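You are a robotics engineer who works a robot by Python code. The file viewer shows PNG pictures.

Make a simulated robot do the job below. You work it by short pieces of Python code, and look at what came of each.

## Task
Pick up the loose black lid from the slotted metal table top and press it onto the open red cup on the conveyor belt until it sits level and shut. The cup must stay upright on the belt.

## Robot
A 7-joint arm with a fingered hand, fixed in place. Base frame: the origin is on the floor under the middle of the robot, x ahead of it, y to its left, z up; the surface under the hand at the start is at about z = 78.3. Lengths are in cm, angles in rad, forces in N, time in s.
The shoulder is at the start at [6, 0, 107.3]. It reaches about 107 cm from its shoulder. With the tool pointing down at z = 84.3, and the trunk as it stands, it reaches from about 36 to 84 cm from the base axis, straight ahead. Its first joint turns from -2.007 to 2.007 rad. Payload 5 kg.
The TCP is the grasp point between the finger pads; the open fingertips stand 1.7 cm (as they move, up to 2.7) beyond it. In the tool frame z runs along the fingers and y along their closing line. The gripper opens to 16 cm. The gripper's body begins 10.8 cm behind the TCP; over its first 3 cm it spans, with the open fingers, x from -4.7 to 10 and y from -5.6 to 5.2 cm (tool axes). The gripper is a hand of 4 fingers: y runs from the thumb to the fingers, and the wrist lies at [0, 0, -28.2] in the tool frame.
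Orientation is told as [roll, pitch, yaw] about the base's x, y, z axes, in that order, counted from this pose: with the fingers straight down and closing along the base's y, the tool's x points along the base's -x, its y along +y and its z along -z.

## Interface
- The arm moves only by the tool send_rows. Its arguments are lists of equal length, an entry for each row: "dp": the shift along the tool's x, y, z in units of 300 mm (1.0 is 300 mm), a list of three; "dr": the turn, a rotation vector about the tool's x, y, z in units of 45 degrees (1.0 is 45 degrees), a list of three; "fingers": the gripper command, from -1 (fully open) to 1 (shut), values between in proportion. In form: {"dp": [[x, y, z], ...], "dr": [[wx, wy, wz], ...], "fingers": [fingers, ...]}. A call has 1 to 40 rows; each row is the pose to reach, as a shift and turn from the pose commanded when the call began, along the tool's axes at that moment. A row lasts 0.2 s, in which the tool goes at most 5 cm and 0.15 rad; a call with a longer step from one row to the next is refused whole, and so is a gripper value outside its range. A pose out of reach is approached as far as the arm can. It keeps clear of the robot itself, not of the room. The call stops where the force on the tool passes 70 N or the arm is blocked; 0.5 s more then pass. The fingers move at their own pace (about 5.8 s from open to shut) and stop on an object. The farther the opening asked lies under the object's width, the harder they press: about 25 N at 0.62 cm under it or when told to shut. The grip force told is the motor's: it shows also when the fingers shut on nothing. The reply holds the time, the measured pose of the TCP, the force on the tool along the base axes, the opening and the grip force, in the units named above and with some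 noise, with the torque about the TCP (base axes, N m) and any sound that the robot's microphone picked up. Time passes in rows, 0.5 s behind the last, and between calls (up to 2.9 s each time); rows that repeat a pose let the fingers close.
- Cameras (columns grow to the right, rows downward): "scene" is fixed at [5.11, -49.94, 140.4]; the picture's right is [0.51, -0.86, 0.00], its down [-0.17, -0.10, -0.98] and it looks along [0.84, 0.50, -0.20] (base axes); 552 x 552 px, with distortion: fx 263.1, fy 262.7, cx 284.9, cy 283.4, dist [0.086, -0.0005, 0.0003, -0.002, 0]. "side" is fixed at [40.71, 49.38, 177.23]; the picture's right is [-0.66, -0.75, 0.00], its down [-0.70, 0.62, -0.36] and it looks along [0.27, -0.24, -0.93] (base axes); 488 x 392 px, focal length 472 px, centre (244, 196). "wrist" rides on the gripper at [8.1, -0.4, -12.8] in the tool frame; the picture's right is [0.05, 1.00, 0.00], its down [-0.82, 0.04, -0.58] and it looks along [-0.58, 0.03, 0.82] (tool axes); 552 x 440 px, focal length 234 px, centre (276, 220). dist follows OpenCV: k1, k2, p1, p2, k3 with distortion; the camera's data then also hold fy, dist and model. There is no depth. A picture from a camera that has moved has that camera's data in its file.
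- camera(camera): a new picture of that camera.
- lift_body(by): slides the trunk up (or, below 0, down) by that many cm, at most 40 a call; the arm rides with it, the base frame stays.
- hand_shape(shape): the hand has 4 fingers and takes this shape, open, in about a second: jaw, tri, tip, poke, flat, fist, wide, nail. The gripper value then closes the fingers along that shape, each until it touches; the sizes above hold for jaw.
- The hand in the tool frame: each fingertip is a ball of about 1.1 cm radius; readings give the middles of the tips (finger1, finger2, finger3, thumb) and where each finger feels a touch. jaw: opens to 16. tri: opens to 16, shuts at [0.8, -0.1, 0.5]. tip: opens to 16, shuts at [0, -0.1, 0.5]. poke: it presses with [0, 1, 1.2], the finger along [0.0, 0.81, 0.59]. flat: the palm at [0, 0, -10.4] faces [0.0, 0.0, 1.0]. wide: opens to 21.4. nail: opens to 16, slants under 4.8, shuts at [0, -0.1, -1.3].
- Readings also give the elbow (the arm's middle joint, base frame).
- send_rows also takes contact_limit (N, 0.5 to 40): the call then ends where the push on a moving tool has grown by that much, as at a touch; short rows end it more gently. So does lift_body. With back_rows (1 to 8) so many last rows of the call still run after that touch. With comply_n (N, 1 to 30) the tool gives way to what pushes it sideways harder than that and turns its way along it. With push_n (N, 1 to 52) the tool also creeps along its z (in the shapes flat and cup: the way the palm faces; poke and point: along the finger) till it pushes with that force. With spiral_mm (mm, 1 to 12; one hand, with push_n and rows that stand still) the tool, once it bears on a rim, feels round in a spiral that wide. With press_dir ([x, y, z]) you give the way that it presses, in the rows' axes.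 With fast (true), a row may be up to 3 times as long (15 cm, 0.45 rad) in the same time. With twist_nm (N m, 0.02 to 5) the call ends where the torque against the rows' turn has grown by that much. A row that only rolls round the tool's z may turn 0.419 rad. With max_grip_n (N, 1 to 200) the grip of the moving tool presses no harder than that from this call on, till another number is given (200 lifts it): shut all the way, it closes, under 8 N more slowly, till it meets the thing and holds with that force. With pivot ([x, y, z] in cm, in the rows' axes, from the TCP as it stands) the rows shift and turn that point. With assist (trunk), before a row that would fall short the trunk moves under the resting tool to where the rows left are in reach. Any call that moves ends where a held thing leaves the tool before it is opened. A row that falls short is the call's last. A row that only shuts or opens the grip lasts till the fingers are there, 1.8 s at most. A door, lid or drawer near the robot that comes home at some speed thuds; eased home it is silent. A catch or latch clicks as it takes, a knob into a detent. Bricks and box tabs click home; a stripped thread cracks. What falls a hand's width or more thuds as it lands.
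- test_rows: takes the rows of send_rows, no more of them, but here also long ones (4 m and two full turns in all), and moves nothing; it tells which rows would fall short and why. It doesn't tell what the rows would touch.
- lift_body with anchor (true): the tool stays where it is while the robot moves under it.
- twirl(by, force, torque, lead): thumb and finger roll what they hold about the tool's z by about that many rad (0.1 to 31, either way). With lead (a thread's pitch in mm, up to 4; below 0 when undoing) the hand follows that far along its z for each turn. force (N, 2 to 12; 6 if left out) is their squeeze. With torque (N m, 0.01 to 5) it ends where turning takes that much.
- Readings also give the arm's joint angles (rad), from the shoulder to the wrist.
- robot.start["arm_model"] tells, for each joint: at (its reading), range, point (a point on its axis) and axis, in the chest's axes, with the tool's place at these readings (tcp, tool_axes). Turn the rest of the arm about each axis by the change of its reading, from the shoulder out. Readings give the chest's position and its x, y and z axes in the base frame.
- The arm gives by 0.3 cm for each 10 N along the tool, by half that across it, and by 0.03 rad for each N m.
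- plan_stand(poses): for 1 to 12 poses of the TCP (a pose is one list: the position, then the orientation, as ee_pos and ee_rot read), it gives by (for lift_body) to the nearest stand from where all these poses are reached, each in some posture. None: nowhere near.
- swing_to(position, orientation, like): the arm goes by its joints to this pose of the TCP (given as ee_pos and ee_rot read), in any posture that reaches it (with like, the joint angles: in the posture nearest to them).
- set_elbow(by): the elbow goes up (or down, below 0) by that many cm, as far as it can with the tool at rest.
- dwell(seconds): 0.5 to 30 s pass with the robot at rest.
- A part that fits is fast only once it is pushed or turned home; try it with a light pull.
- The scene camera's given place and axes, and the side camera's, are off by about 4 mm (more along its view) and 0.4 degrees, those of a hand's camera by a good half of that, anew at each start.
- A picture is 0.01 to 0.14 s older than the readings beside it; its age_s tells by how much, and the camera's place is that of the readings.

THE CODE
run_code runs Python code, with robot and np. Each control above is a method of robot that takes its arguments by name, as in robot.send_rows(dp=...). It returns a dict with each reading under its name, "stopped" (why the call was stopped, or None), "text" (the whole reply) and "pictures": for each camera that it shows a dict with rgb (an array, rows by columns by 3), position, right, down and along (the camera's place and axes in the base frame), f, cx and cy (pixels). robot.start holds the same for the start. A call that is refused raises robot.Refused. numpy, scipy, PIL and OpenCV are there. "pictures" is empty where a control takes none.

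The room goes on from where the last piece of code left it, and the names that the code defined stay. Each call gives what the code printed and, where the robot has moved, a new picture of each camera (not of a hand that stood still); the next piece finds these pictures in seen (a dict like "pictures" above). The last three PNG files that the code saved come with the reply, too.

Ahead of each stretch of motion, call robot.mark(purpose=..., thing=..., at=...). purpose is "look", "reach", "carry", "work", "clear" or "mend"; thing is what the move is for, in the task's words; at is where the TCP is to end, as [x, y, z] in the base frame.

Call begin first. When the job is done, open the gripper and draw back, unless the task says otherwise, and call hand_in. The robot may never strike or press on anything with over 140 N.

Request:
begin()

```text
The code runs in /workdir/runs/start0.
t: 0.0
ee_pos: [51.54, 9.93, 115.76]
ee_rot: [0.001, 0.0, 0.0]
wrist_force: [-0.4, 0.6, -0.5]
torque: [-0.01, -0.02, -0.04]
grip_width: 16.0
grip_force: 0.0
shape: jaw
fingertips: [[3.02, 9.04, 0.74], [-0.06, 9.02, 0.73], [-3.09, 8.98, 0.76], [0.02, -9.25, 0.36]]
joint angles: [-0.161, 0.086, 0.058, 1.623, -0.532, 1.723, -1.88]
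elbow: [13.12, 1.32, 145.44]
trunk travel left (down, up): [-68.2, 30.8]
chest position: [-0.03, -0.04, 107.23]
chest axes: [[1.0, 0.0004, 0.0], [-0.0004, 1.0, -0.0001], [0.0, 0.0001, 1.0]]
at 0 s; pictures: scene, wrist, side
```

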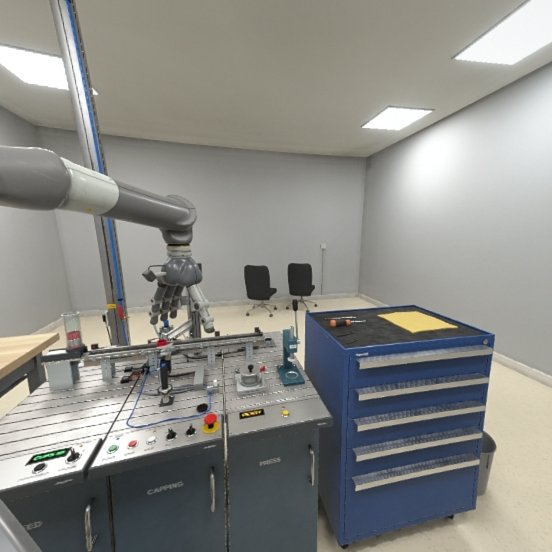

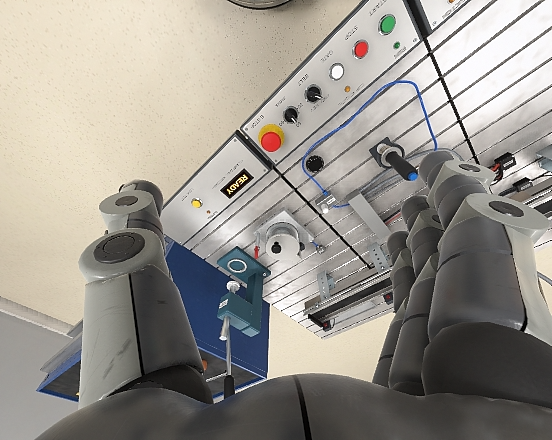

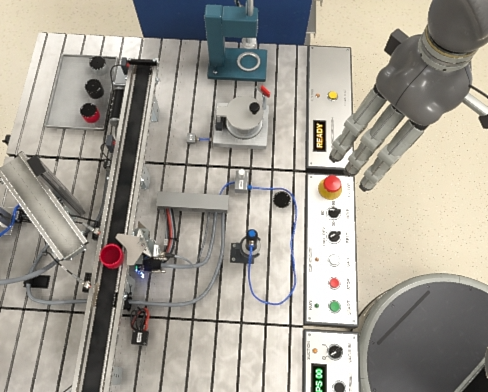

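```python
from PIL import Image
import cv2
print(robot.start.keys())
P=robot.start['pictures']
for k,v in P.items():
    print(k,{a:b for a,b in v.items() if a!='rgb'})
def crop(p,box,s,name):
    im=Image.fromarray(p['rgb']).crop(box); im=im.resize((im.width*s,im.height*s),Image.BICUBIC); im.save(name)
crop(P['side'],(0,130,340,392),4,'a.png')
crop(P['wrist'],(230,70,552,340),4,'b.png')
crop(P['scene'],(40,280,320,480),5,'c.png')
print(robot.start['arm_model'])
```

```text
dict_keys(['stopped', 'text', 't', 'ee_pos', 'ee_rot', 'wrist_force', 'torque', 'grip_width', 'grip_force', 'shape', 'fingertips', 'joint angles', 'elbow', 'trunk travel left (down, up)', 'chest position', 'chest axes', 'pictures', 'arm_model'])
scene {'position': array([  5.11, -49.94, 140.4 ]), 'right': array([ 0.5141, -0.8577,  0.    ]), 'down': array([-0.1672, -0.1002, -0.9808]), 'along': array([ 0.8412,  0.5043, -0.195 ]), 'f': 263.1, 'cx': 284.9, 'cy': 283.4, 'fy': 262.7, 'dist': array([ 0.086 , -0.0005,  0.0003, -0.002 ,  0.    ]), 'model': 'radial', 'age_s': 0.022}
wrist {'position': array([ 43.67,   9.6 , 128.64]), 'right': array([-5.230e-02,  9.986e-01, -3.000e-04]), 'down': array([0.8149, 0.0428, 0.5779]), 'along': array([ 0.5771,  0.0299, -0.816 ]), 'f': 234.4, 'cx': 276.0, 'cy': 220.0, 'age_s': 0.017}
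side {'position': array([ 40.71,  49.38, 177.23]), 'right': array([-0.6622, -0.7493,  0.    ]), 'down': array([-0.6993,  0.618 , -0.3593]), 'along': array([ 0.2692, -0.2379, -0.9332]), 'f': 472.4, 'cx': 244.0, 'cy': 196.0, 'age_s': 0.043}
{'at': [-0.16127, 0.08552, 0.0576, 1.62246, -0.53198, 1.72247, -1.87902], 'range': [[-1.95477, 1.95477], [-0.31416, 2.70526], [-2.56563, 2.56563], [0.03491, 2.56563], [-2.86234, 2.86234], [-2.86234, 2.86234], [-3.00197, 3.00197]], 'point': [[6.0, -0.01, -9.99], [6.0, -0.01, 0.01], [6.97, 0.15, 11.57], [13.1, 1.37, 38.22], [25.8, 4.18, 40.41], [51.65, 9.95, 36.76], [51.65, 9.95, 29.76]], 'axis': [[0.0, 0.0001, -1.0], [-0.1605, 0.987, 0.0001], [0.0843, 0.0136, 0.9963], [-0.2169, 0.9762, 0.005], [0.9669, 0.2155, -0.1366], [0.2627, 0.8254, -0.4998], [0.0001, 0.0005, -1.0]], 'slides': [False, False, False, False, False, False, False], 'tcp': [51.65, 9.96, 8.59], 'tool_axes': [[-1.0, 0.0, -0.0001], [0.0, 1.0, 0.0005], [0.0001, 0.0005, -1.0]]}
at 0 s; pictures: a.png, b.png, c.png
```

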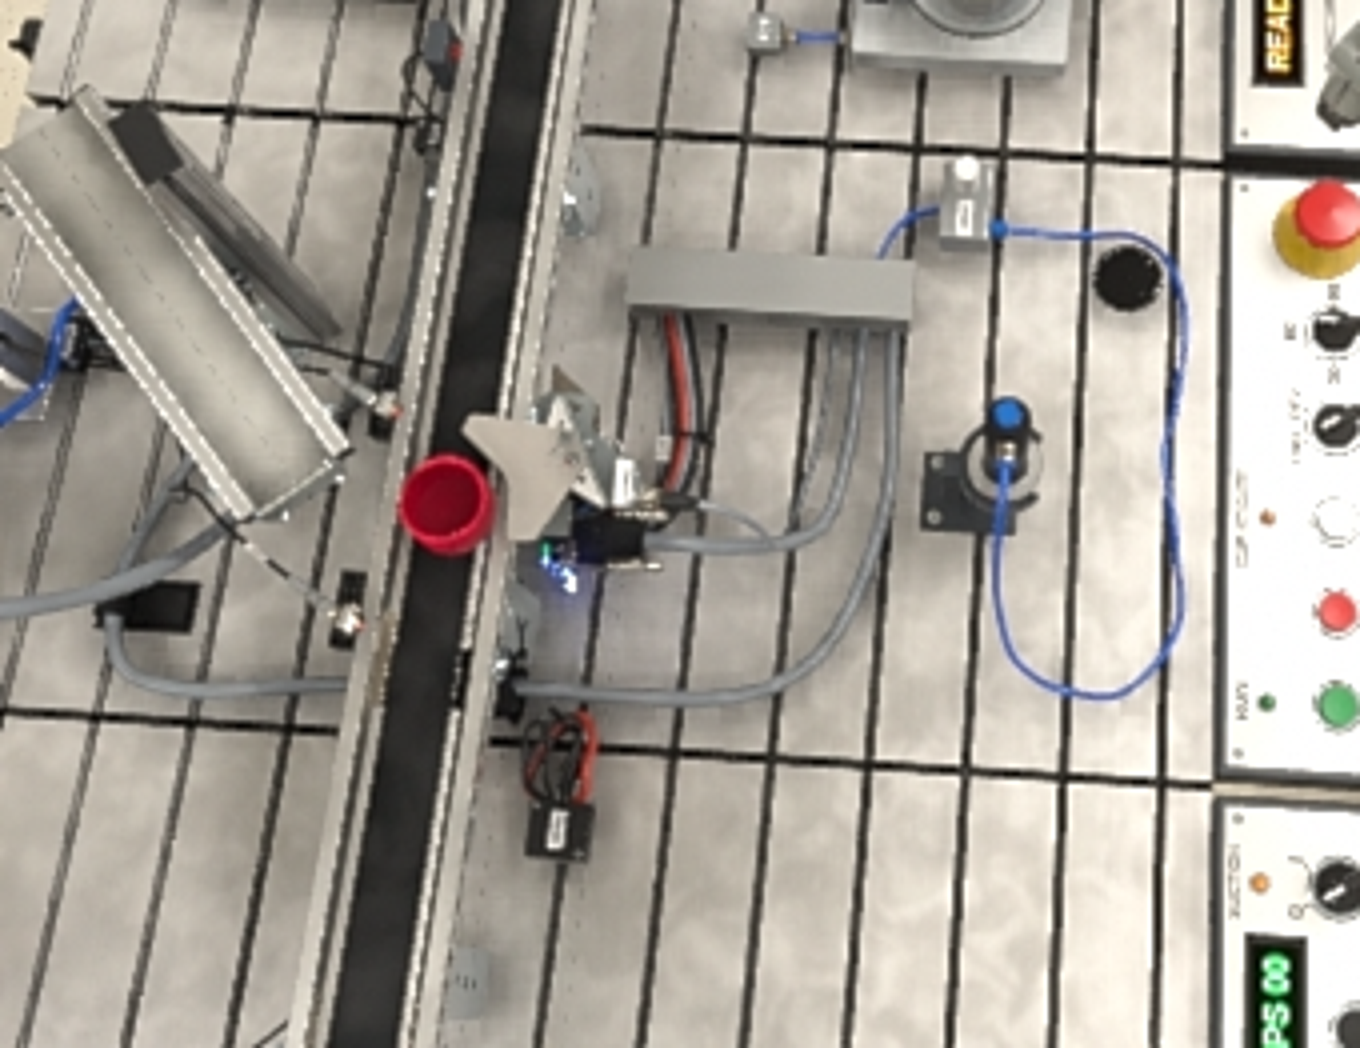

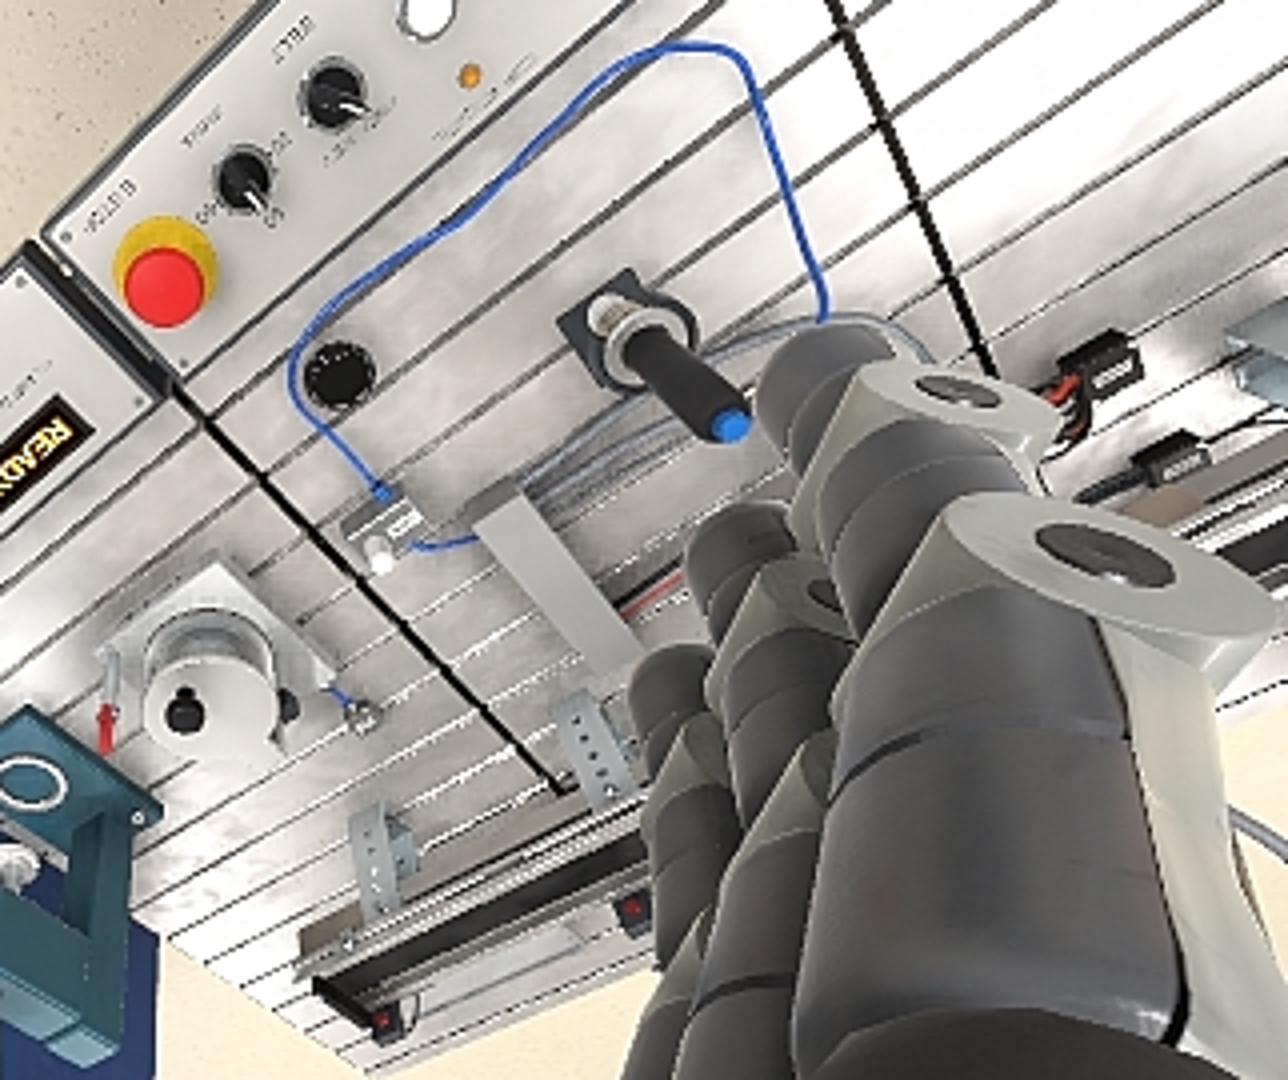

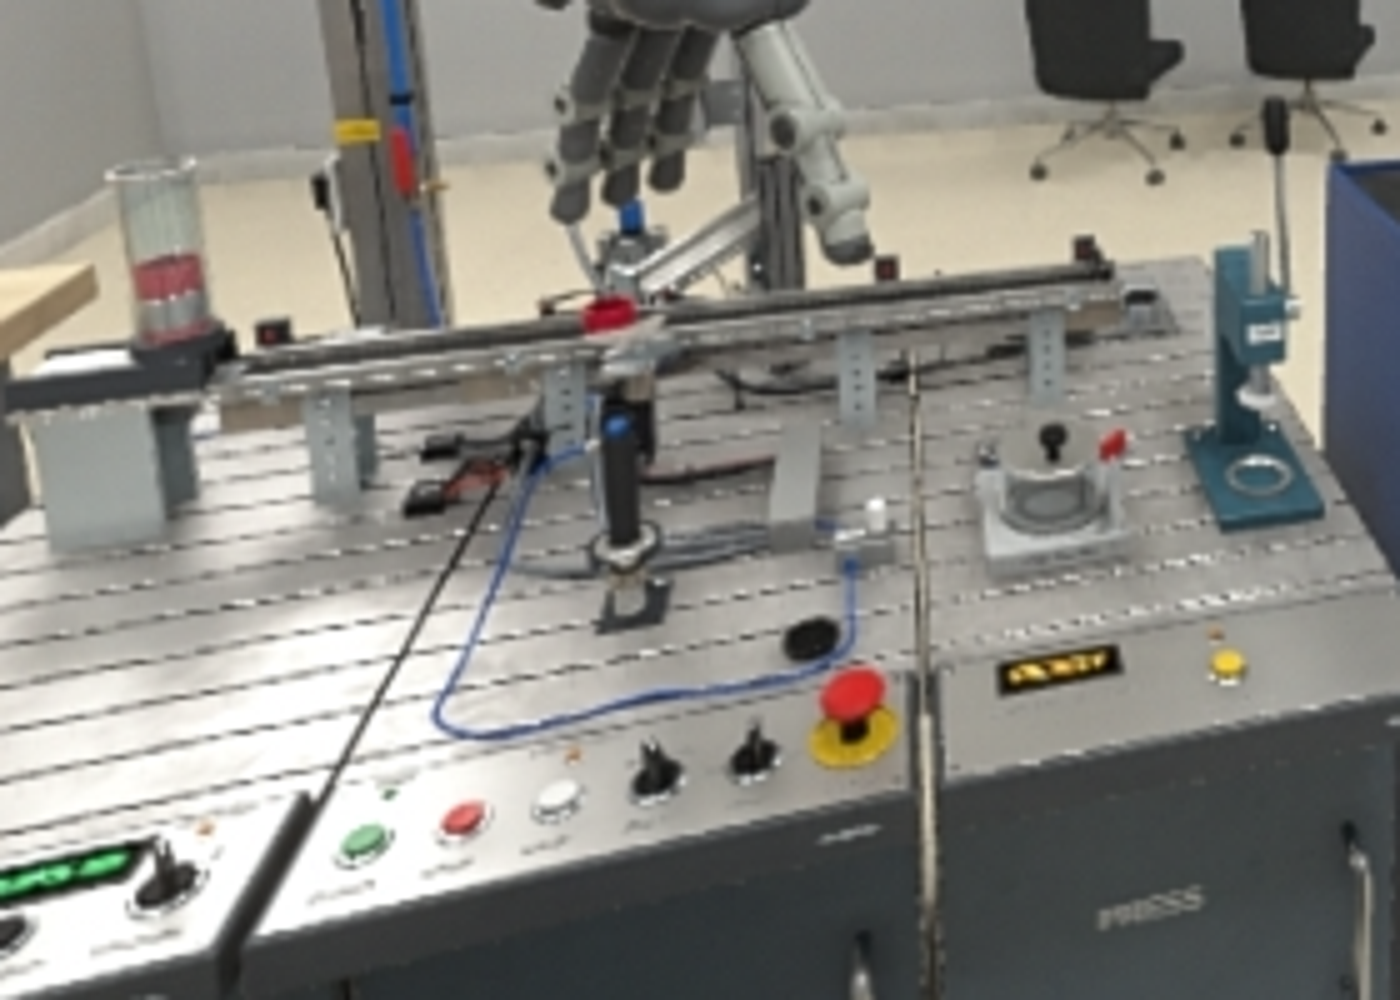

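```python
from scipy.spatial.transform import Rotation as Rot
def ray(p,u,v):
    if 'dist' in p:
        K=np.array([[p['f'],0,p['cx']],[0,p.get('fy',p['f']),p['cy']],[0,0,1]])
        x,y=cv2.undistortPoints(np.array([[[u,v]]],float),K,np.array(p['dist']))[0,0]
    else:
        x,y=(u-p['cx'])/p['f'],(v-p['cy'])/p['f']
    d=np.array(p['right'])*x+np.array(p['down'])*y+np.array(p['along'])
    return np.array(p['position'],float),d/np.linalg.norm(d)
def atz(p,u,v,z):
    o,d=ray(p,u,v); return o+d*(z-o[2])/d[2]
def proj(p,X):
    X=np.atleast_2d(X)-np.array(p['position'])
    c=np.stack([X@p['right'],X@p['down'],X@p['along']],1)
    K=np.array([[p['f'],0,p['cx']],[0,p.get('fy',p['f']),p['cy']],[0,0,1]])
    uv,_=cv2.projectPoints(c.astype(float),np.zeros(3),np.zeros(3),K,np.array(p.get('dist',np.zeros(5)),float))
    return uv[:,0]
def tri(*obs):
    A=np.zeros((3,3));b=np.zeros(3);R=[]
    for p,u,v in obs:
        o,d=ray(p,u,v);M=np.eye(3)-np.outer(d,d);A+=M;b+=M@o;R.append((o,M))
    X=np.linalg.solve(A,b)
    return X.round(2),[round(float(np.linalg.norm(M@(X-o))),2) for o,M in R]
S,W,C=P['side'],P['wrist'],P['scene']
sa=lambda x,y:(S,x/4-.5,130+y/4-.5)
wb=lambda x,y:(W,230+x/4-.5,70+y/4-.5)
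sc=lambda x,y:(C,40+x/5-.5,280+y/5-.5)
print('lid',tri(sa(1127,278),wb(340,374),sc(811,638)))
print('estop',tri(sa(1328,212),wb(164,288),sc(853,689)))
print('pen top',tri(sa(1009,412),wb(731,426),sc(618,427)))
print('valve knob',tri(sa(966,167),wb(381,560),sc(876,508)))
print('cup',tri(sa(443,501),sc(609,304)))
print('gate btn',tri(sa(1337,521),wb(428,10),sc(557,795)))
print('led',tri(sa(1268,517),wb(470,76),sc(572,754)))
crop(S,(260,178,304,222),20,'a.png')
crop(W,(293,142,337,186),20,'b.png')
crop(S,(80,220,170,300),12,'c.png')
```

```text
lid (array([62.89, 18.85, 79.15]), [0.21, 0.25, 0.12])
estop (array([57.73,  9.05, 82.4 ]), [0.19, 0.2, 0.08])
pen top (array([58.39, 31.96, 93.85]), [0.15, 0.25, 0.2])
valve knob (array([72.51, 22.2 , 82.88]), [0.27, 0.21, 0.16])
cup (array([72.63, 53.8 , 92.76]), [0.01, 0.01])
gate btn (array([45.59, 20.13, 79.93]), [0.17, 0.23, 0.13])
led (array([48.09, 22.62, 79.72]), [0.16, 0.2, 0.13])
at 0 s; pictures: a.png, b.png, c.png
```

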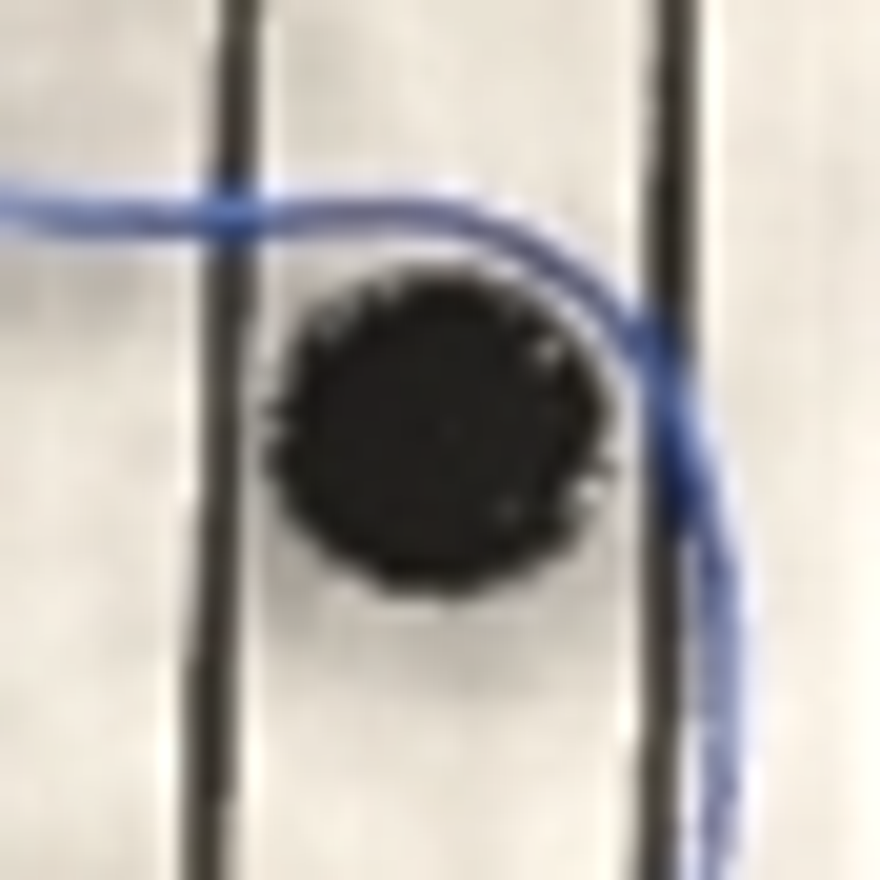

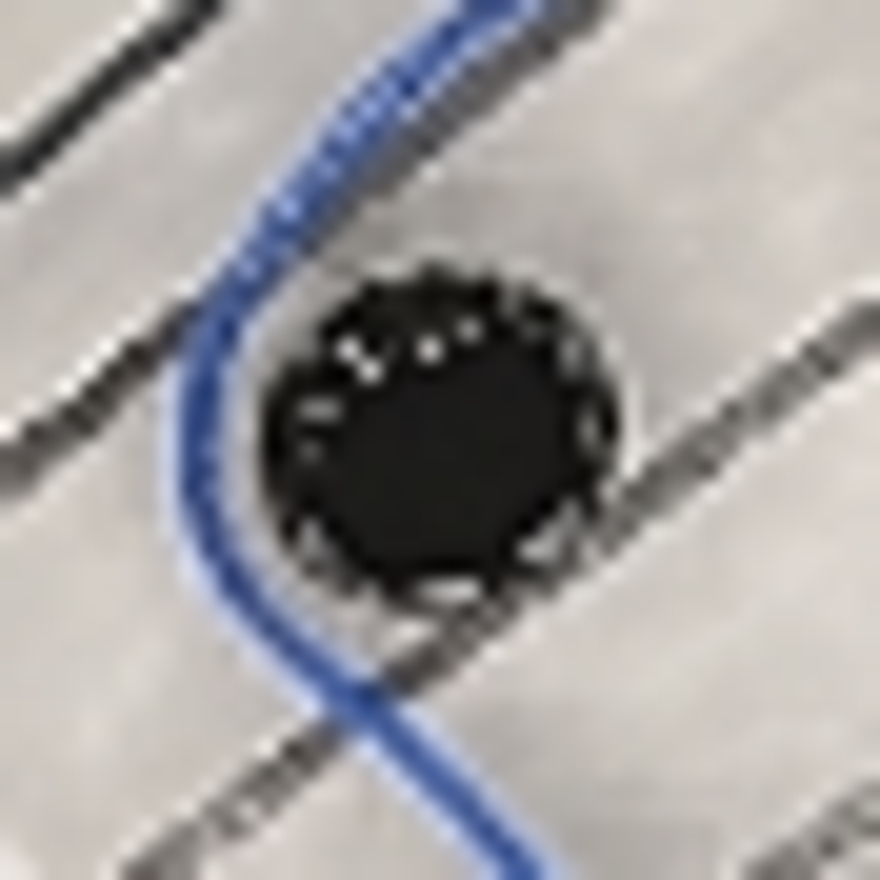

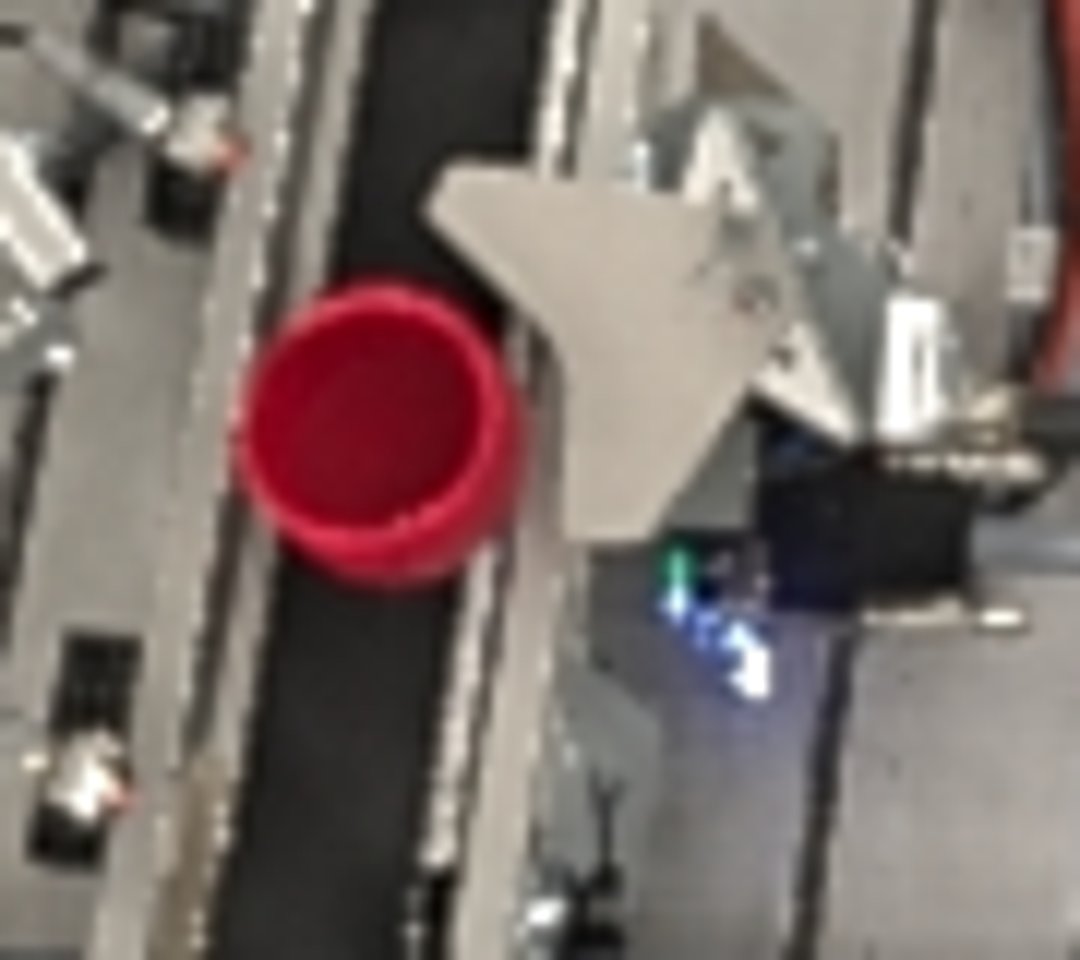

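```python
def avg(cam,n=8):
    ps=[robot.camera(camera=cam)['pictures'][cam] for _ in range(n)]
    p=dict(ps[-1]); a=np.mean([q['rgb'].astype(float) for q in ps],0)
    p['f32']=a; p['rgb']=a.round().astype(np.uint8)
    for k in ['position','right','down','along']: p[k]=np.mean([q[k] for q in ps],0)
    return p
S0,C0,W0=avg('side'),avg('scene'),avg('wrist')
def cropg(p,box,s,g=1.0):
    a=p['f32'] if 'f32' in p else p['rgb'].astype(float)
    a=a[box[1]:box[3],box[0]:box[2]]
    a=255*(a/255)**g
    return np.clip(cv2.resize(a,None,fx=s,fy=s,interpolation=cv2.INTER_CUBIC),0,255).astype(np.uint8)
def sv(a,n): Image.fromarray(a).save(n)
sv(cropg(S0,(45,45,135,135),12,.6),'a.png')
sv(np.hstack([cropg(C0,(142,322,186,366),16,.8),cropg(C0,(180,386,224,430),16,.6)]),'b.png')
sv(np.hstack([cropg(S0,(260,178,304,222),16,.5),cropg(W0,(293,142,337,186),16,.5)]),'c.png')
```

```text
at 0 s; pictures: a.png, b.png, c.png
```

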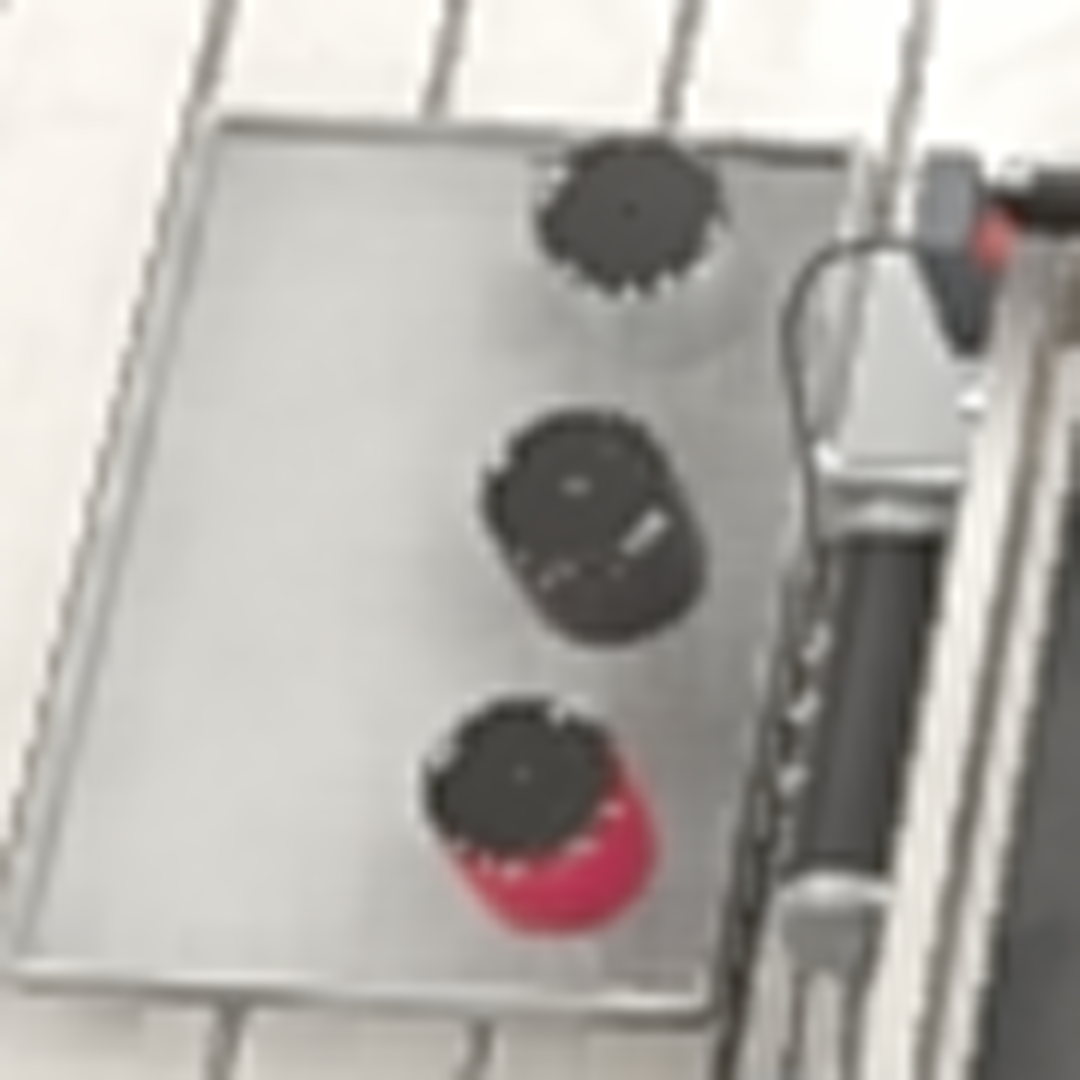

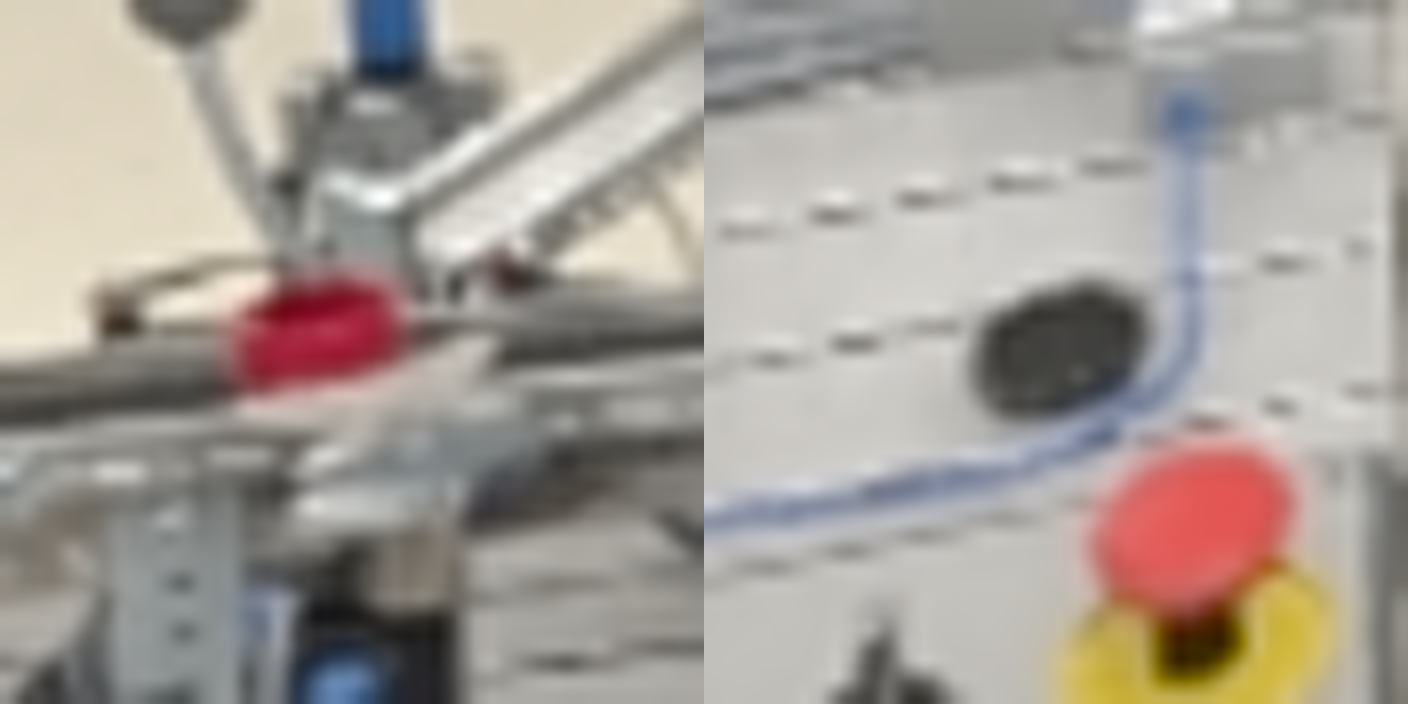

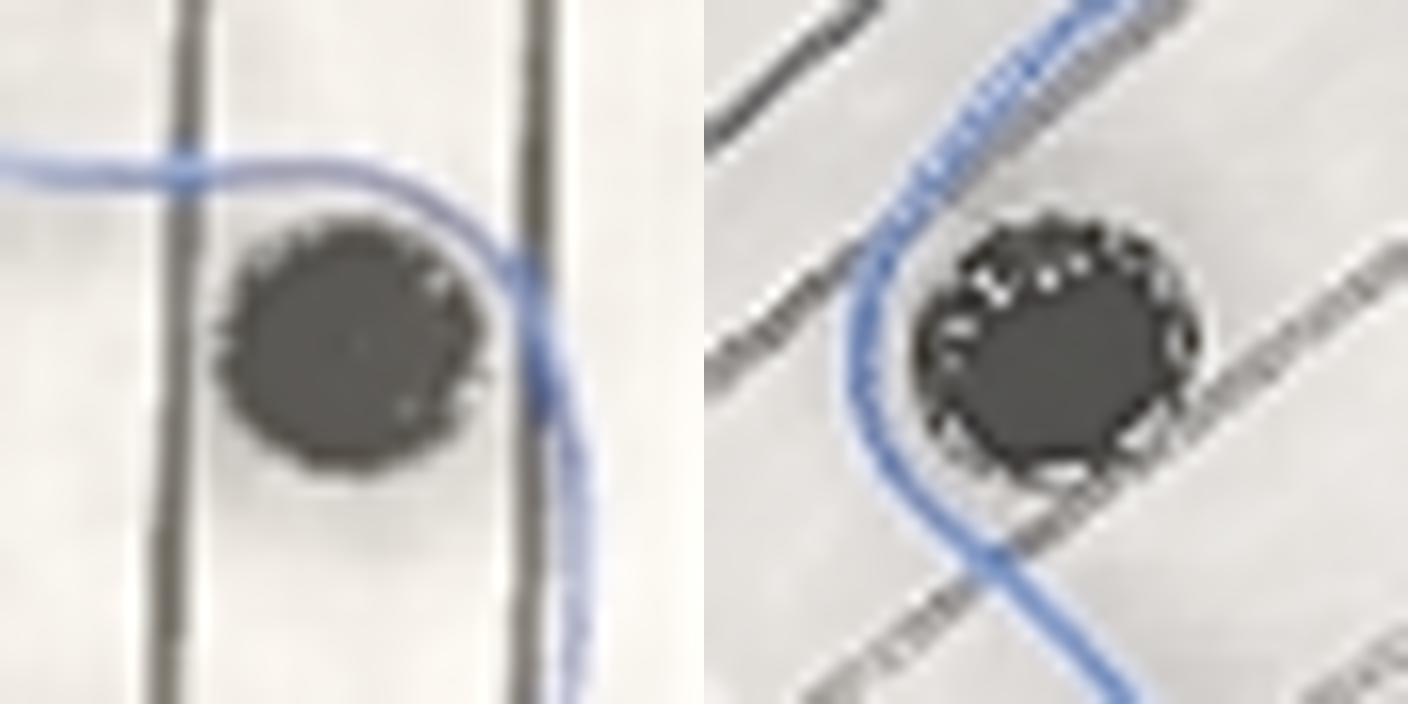

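```python
def ortho(p,x0,x1,y0,y1,z,s=25,grid=5):
    xs=np.arange(x0,x1,1/s); ys=np.arange(y1,y0,-1/s)
    X,Y=np.meshgrid(xs,ys); pts=np.stack([X.ravel(),Y.ravel(),np.full(X.size,z)],1)
    Q=pts-p['position']; c=np.stack([Q@p['right'],Q@p['down'],Q@p['along']],1)
    x=c[:,0]/c[:,2]; y=c[:,1]/c[:,2]
    if 'dist' in p:
        k1,k2,p1,p2,_=p['dist']; r2=x*x+y*y; f=1+k1*r2+k2*r2*r2
        x,y=x*f+2*p1*x*y+p2*(r2+2*x*x), y*f+p1*(r2+2*y*y)+2*p2*x*y
    u=(x*p['f']+p['cx']).reshape(X.shape).astype(np.float32); v=(y*p.get('fy',p['f'])+p['cy']).reshape(X.shape).astype(np.float32)
    im=cv2.remap(p['rgb'],u,v,cv2.INTER_CUBIC).copy()
    for gx in np.arange(np.ceil(x0/grid)*grid,x1,grid):
        c0=int((gx-x0)*s); cv2.line(im,(c0,0),(c0,im.shape[0]),(0,200,0),1); cv2.putText(im,f'{gx:g}',(c0+2,14),0,.5,(255,0,0),1)
    for gy in np.arange(np.ceil(y0/grid)*grid,y1,grid):
        r0=int((y1-gy)*s); cv2.line(im,(0,r0),(im.shape[1],r0),(0,200,0),1); cv2.putText(im,f'{gy:g}',(2,r0-2),0,.5,(255,0,0),1)
    return im
sv(ortho(S0,43,85,-2,40,78.6),'a.png'); sv(ortho(W0,43,85,-2,40,78.6),'b.png'); sv(ortho(S0,52,92,34,74,92),'c.png')
for t in [0,15,18,20,25]:
    r=robot.plan_stand(poses=[[72.6,53.8,94,0,-np.radians(t),np.radians(42)],[72.6,53.8,99,0,-np.radians(t),np.radians(42)]])
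    print(t,r['text'])
```

```text
0 by: None
15 by: None
18 by: None
20 by: None
25 by: 10.0
at 0 s; pictures: scene, wrist, side, a.png, b.png, c.png
```

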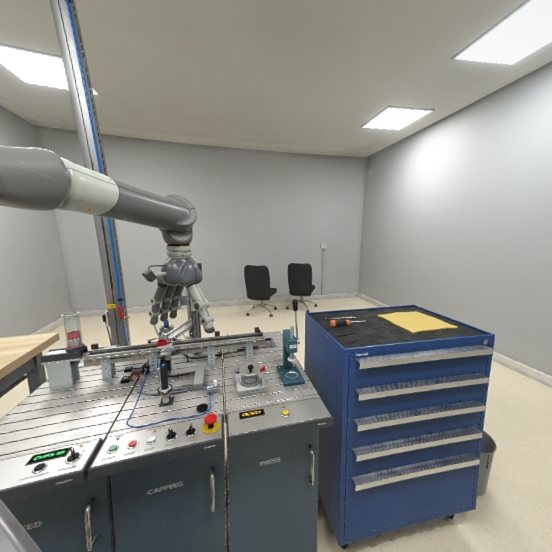

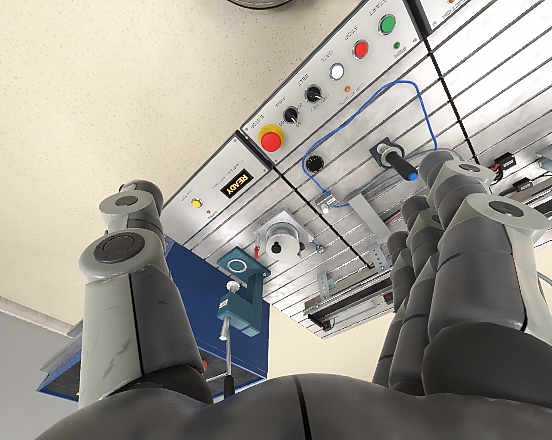

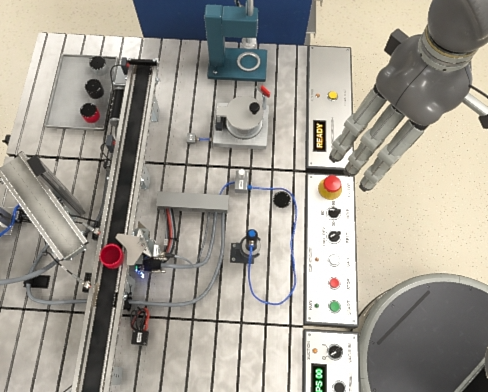

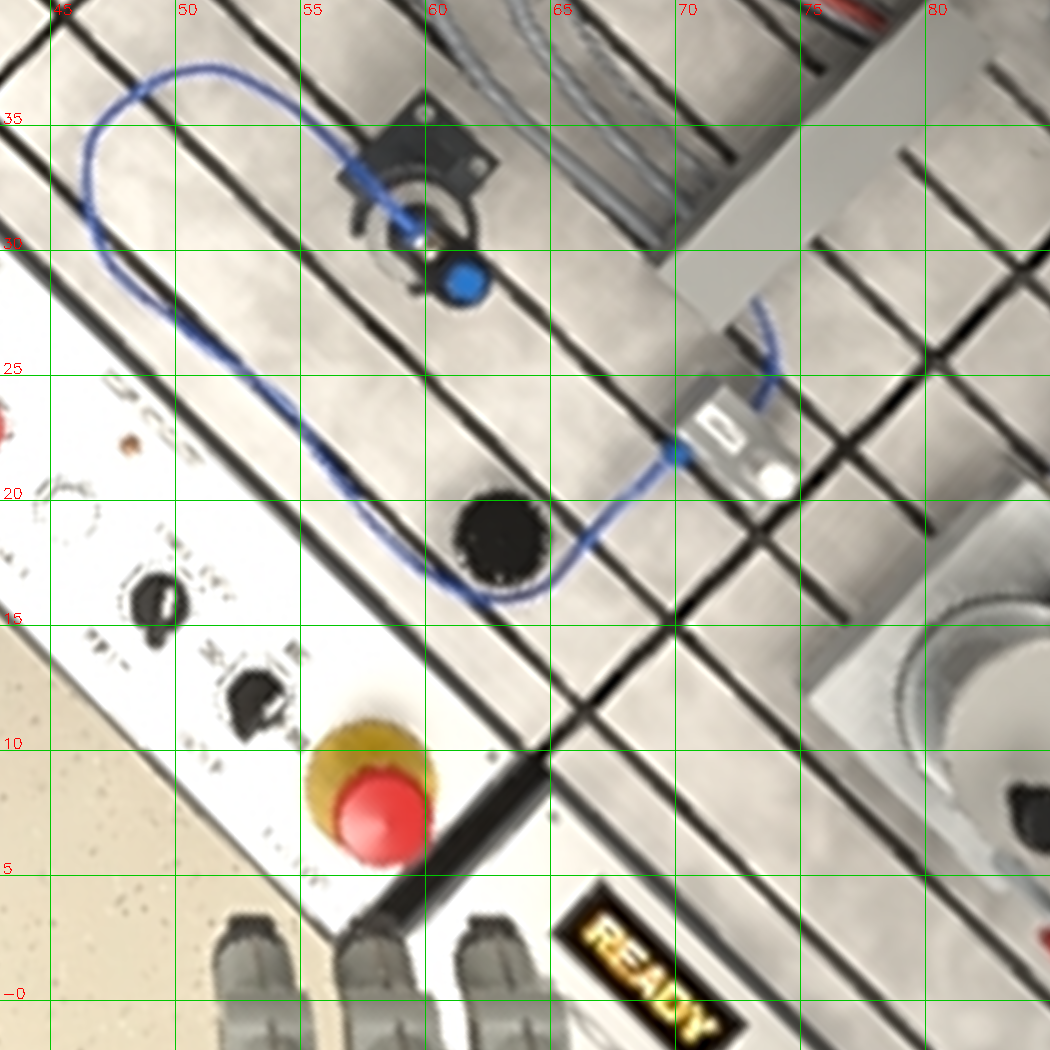

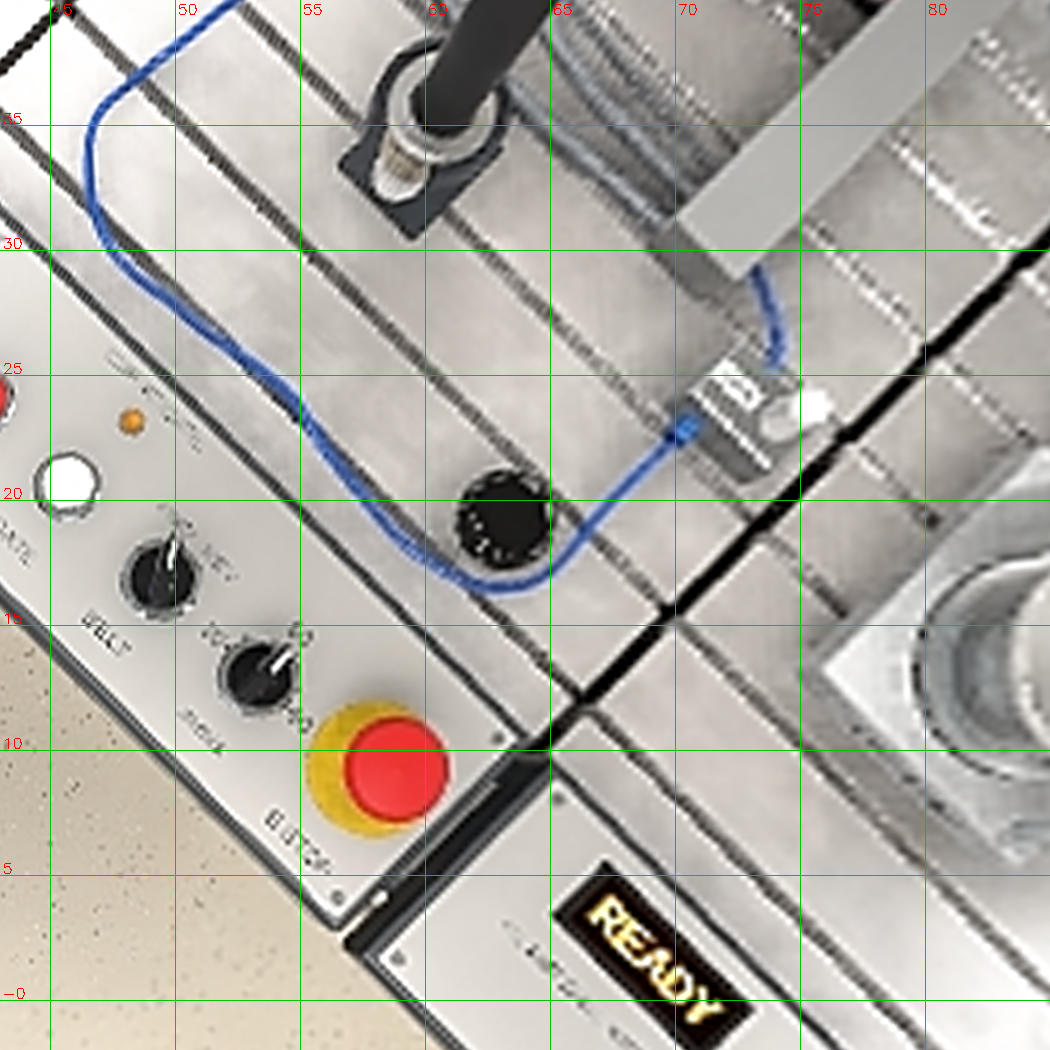

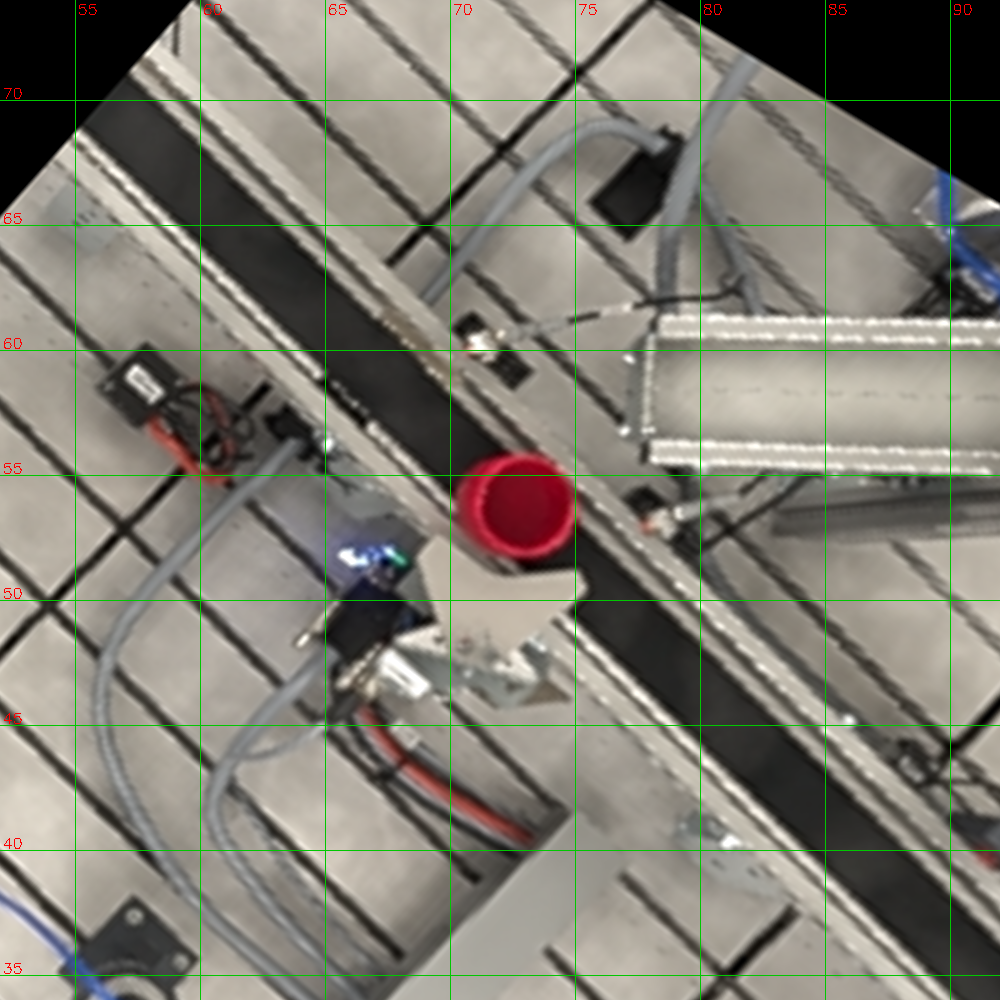

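```python
R0=np.diag([-1.,1,-1])
def RM(rpy): return Rot.from_euler('xyz',rpy).as_matrix()@R0
def RT(tilt,yaw,roll=0): return RM(np.radians([roll,-tilt,yaw]))
cmd=dict(p=np.array(robot.start['ee_pos'],float),R=RM([0,0,0]))
def rows(poses):
    dp=[(cmd['R'].T@(np.array(p)-cmd['p'])/30).tolist() for p,R in poses]
    dr=[(Rot.from_matrix(cmd['R'].T@R).as_rotvec()/(np.pi/4)).tolist() for p,R in poses]
    return dp,dr
def test(poses):
    dp,dr=rows(poses); return robot.test_rows(dp=dp,dr=dr,fingers=[-1]*len(dp))['text']
for t in [20,22,24,26,28]:
    print(t,test([([63,19,88],RT(t,80)),([63,19,80.6],RT(t,80)),([63,19,98],RT(t,80)),([72.6,53.8,97],RT(t,41)),([72.6,53.8,94],RT(t,41))]))
# silhouette fit of the lid
from scipy.optimize import least_squares
from scipy.spatial import ConvexHull
from scipy.ndimage import map_coordinates
def edgepts(p,c,rmax,n=48,thr=None):
    g=p['f32'][...,2] if 'f32' in p else p['rgb'][...,2].astype(float); out=[]
    for a in np.linspace(0,2*np.pi,n,endpoint=False):
        r=np.arange(0,rmax,.05); v=map_coordinates(g,[c[1]+r*np.sin(a),c[0]+r*np.cos(a)],order=1)
        i=np.where((v[:-1]<thr)&(v[1:]>=thr))[0]
        if len(i): out.append([c[0]+r[i[-1]]*np.cos(a),c[1]+r[i[-1]]*np.sin(a)])
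    return np.array(out)
th=np.linspace(0,2*np.pi,90,endpoint=False)
def circ(c,r): return np.stack([c[0]+r*np.cos(th),c[1]+r*np.sin(th),np.full(len(th),c[2])],1)
def hd(p,X,E):
    h=ConvexHull(proj(p,X)); return (E@h.equations[:,:2].T+h.equations[:,2]).max(1)
Es=[(S0,edgepts(S0,(281.3,199),9.6,thr=110)),(W0,edgepts(W0,(314.5,163.2),10,thr=100)),(C0,edgepts(C0,(201.7,407.3),6.5,thr=90))]
def res(q):
    o=[]
    for i,(p,E) in enumerate(Es):
        c=q[2+2*i:4+2*i]
        o.append(hd(p,np.vstack([circ([*c,78.3],q[0]),circ([*c,78.3+q[1]],q[0])]),E))
    return np.concatenate(o)
f=least_squares(res,[1.9,.8]+[63,18.9]*3,loss='soft_l1',f_scale=.2); print(f.x.round(2),np.median(abs(f.fun)))
```

```text
20 every row is in reach
fingertips at the last pose, as now bent (base frame): [[64.9, 58.9, 92.4], [67.0, 60.8, 93.4], [69.1, 62.6, 94.5], [78.9, 47.0, 93.7]]
22 every row is in reach
fingertips at the last pose, as now bent (base frame): [[64.9, 59.0, 92.3], [67.0, 60.8, 93.5], [69.1, 62.6, 94.6], [78.9, 47.0, 93.7]]
24 every row is in reach
fingertips at the last pose, as now bent (base frame): [[65.0, 59.0, 92.2], [67.0, 60.8, 93.5], [69.1, 62.6, 94.7], [78.9, 47.0, 93.7]]
26 every row is in reach
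fingertips at the last pose, as now bent (base frame): [[65.0, 59.1, 92.2], [67.0, 60.8, 93.5], [69.1, 62.6, 94.8], [78.9, 47.0, 93.7]]
28 every row is in reach
fingertips at the last pose, as now bent (base frame): [[65.1, 59.1, 92.1], [67.1, 60.9, 93.5], [69.1, 62.6, 94.9], [78.9, 47.0, 93.7]]
[ 1.9   0.55 63.08 18.52 63.24 19.21 63.21 19.1 ] 0.15219936847438476
at 0 s; pictures: scene, wrist, side
```

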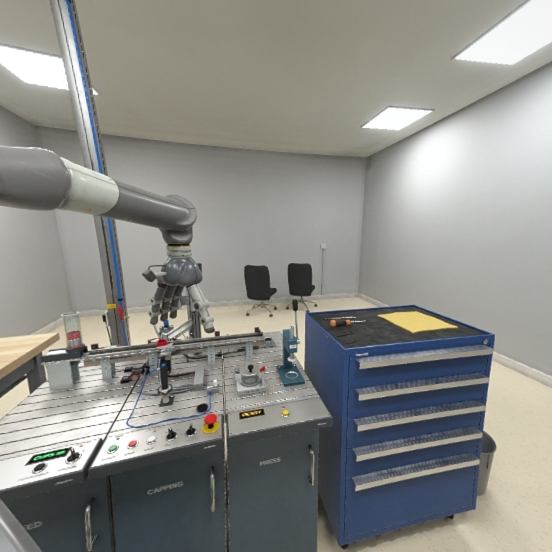

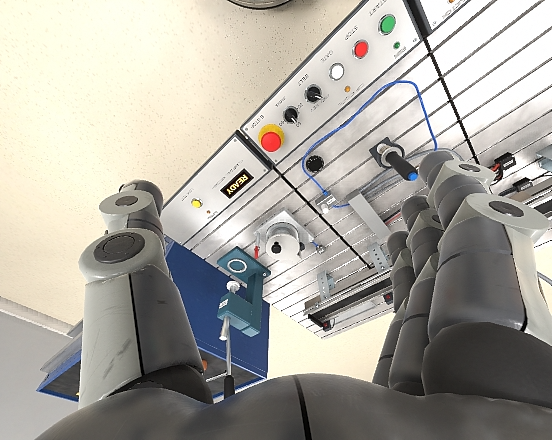

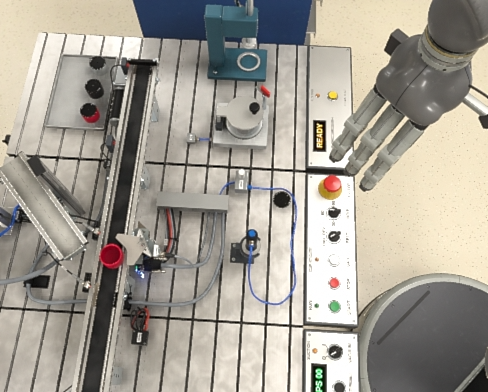

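```python
robot.mark(purpose="reach",thing="loose black lid",at=[63.0,18.7,80.6])
r=robot.hand_shape(shape='tip'); print(r['text'])
```

```text
t: 0.9
ee_pos: [51.55, 9.9, 115.76]
ee_rot: [0.001, 0.0, 0.0]
wrist_force: [-0.3, -0.2, 0.0]
torque: [0.0, -0.05, -0.01]
grip_width: 16.0
grip_force: 0.1
shape: tip
fingertips: [[2.99, 11.73, -0.82], [-0.06, 9.02, 0.73], [-3.02, 11.76, -0.88], [-0.05, -9.28, 0.42]]
joint angles: [-0.161, 0.086, 0.058, 1.623, -0.532, 1.723, -1.88]
elbow: [13.12, 1.32, 145.44]
trunk travel left (down, up): [-68.2, 30.8]
chest position: [-0.02, -0.04, 107.23]
chest axes: [[1.0, -0.0001, -0.0001], [0.0001, 1.0, -0.0001], [0.0001, 0.0001, 1.0]]
at 1 s; pictures: scene, wrist, side
```

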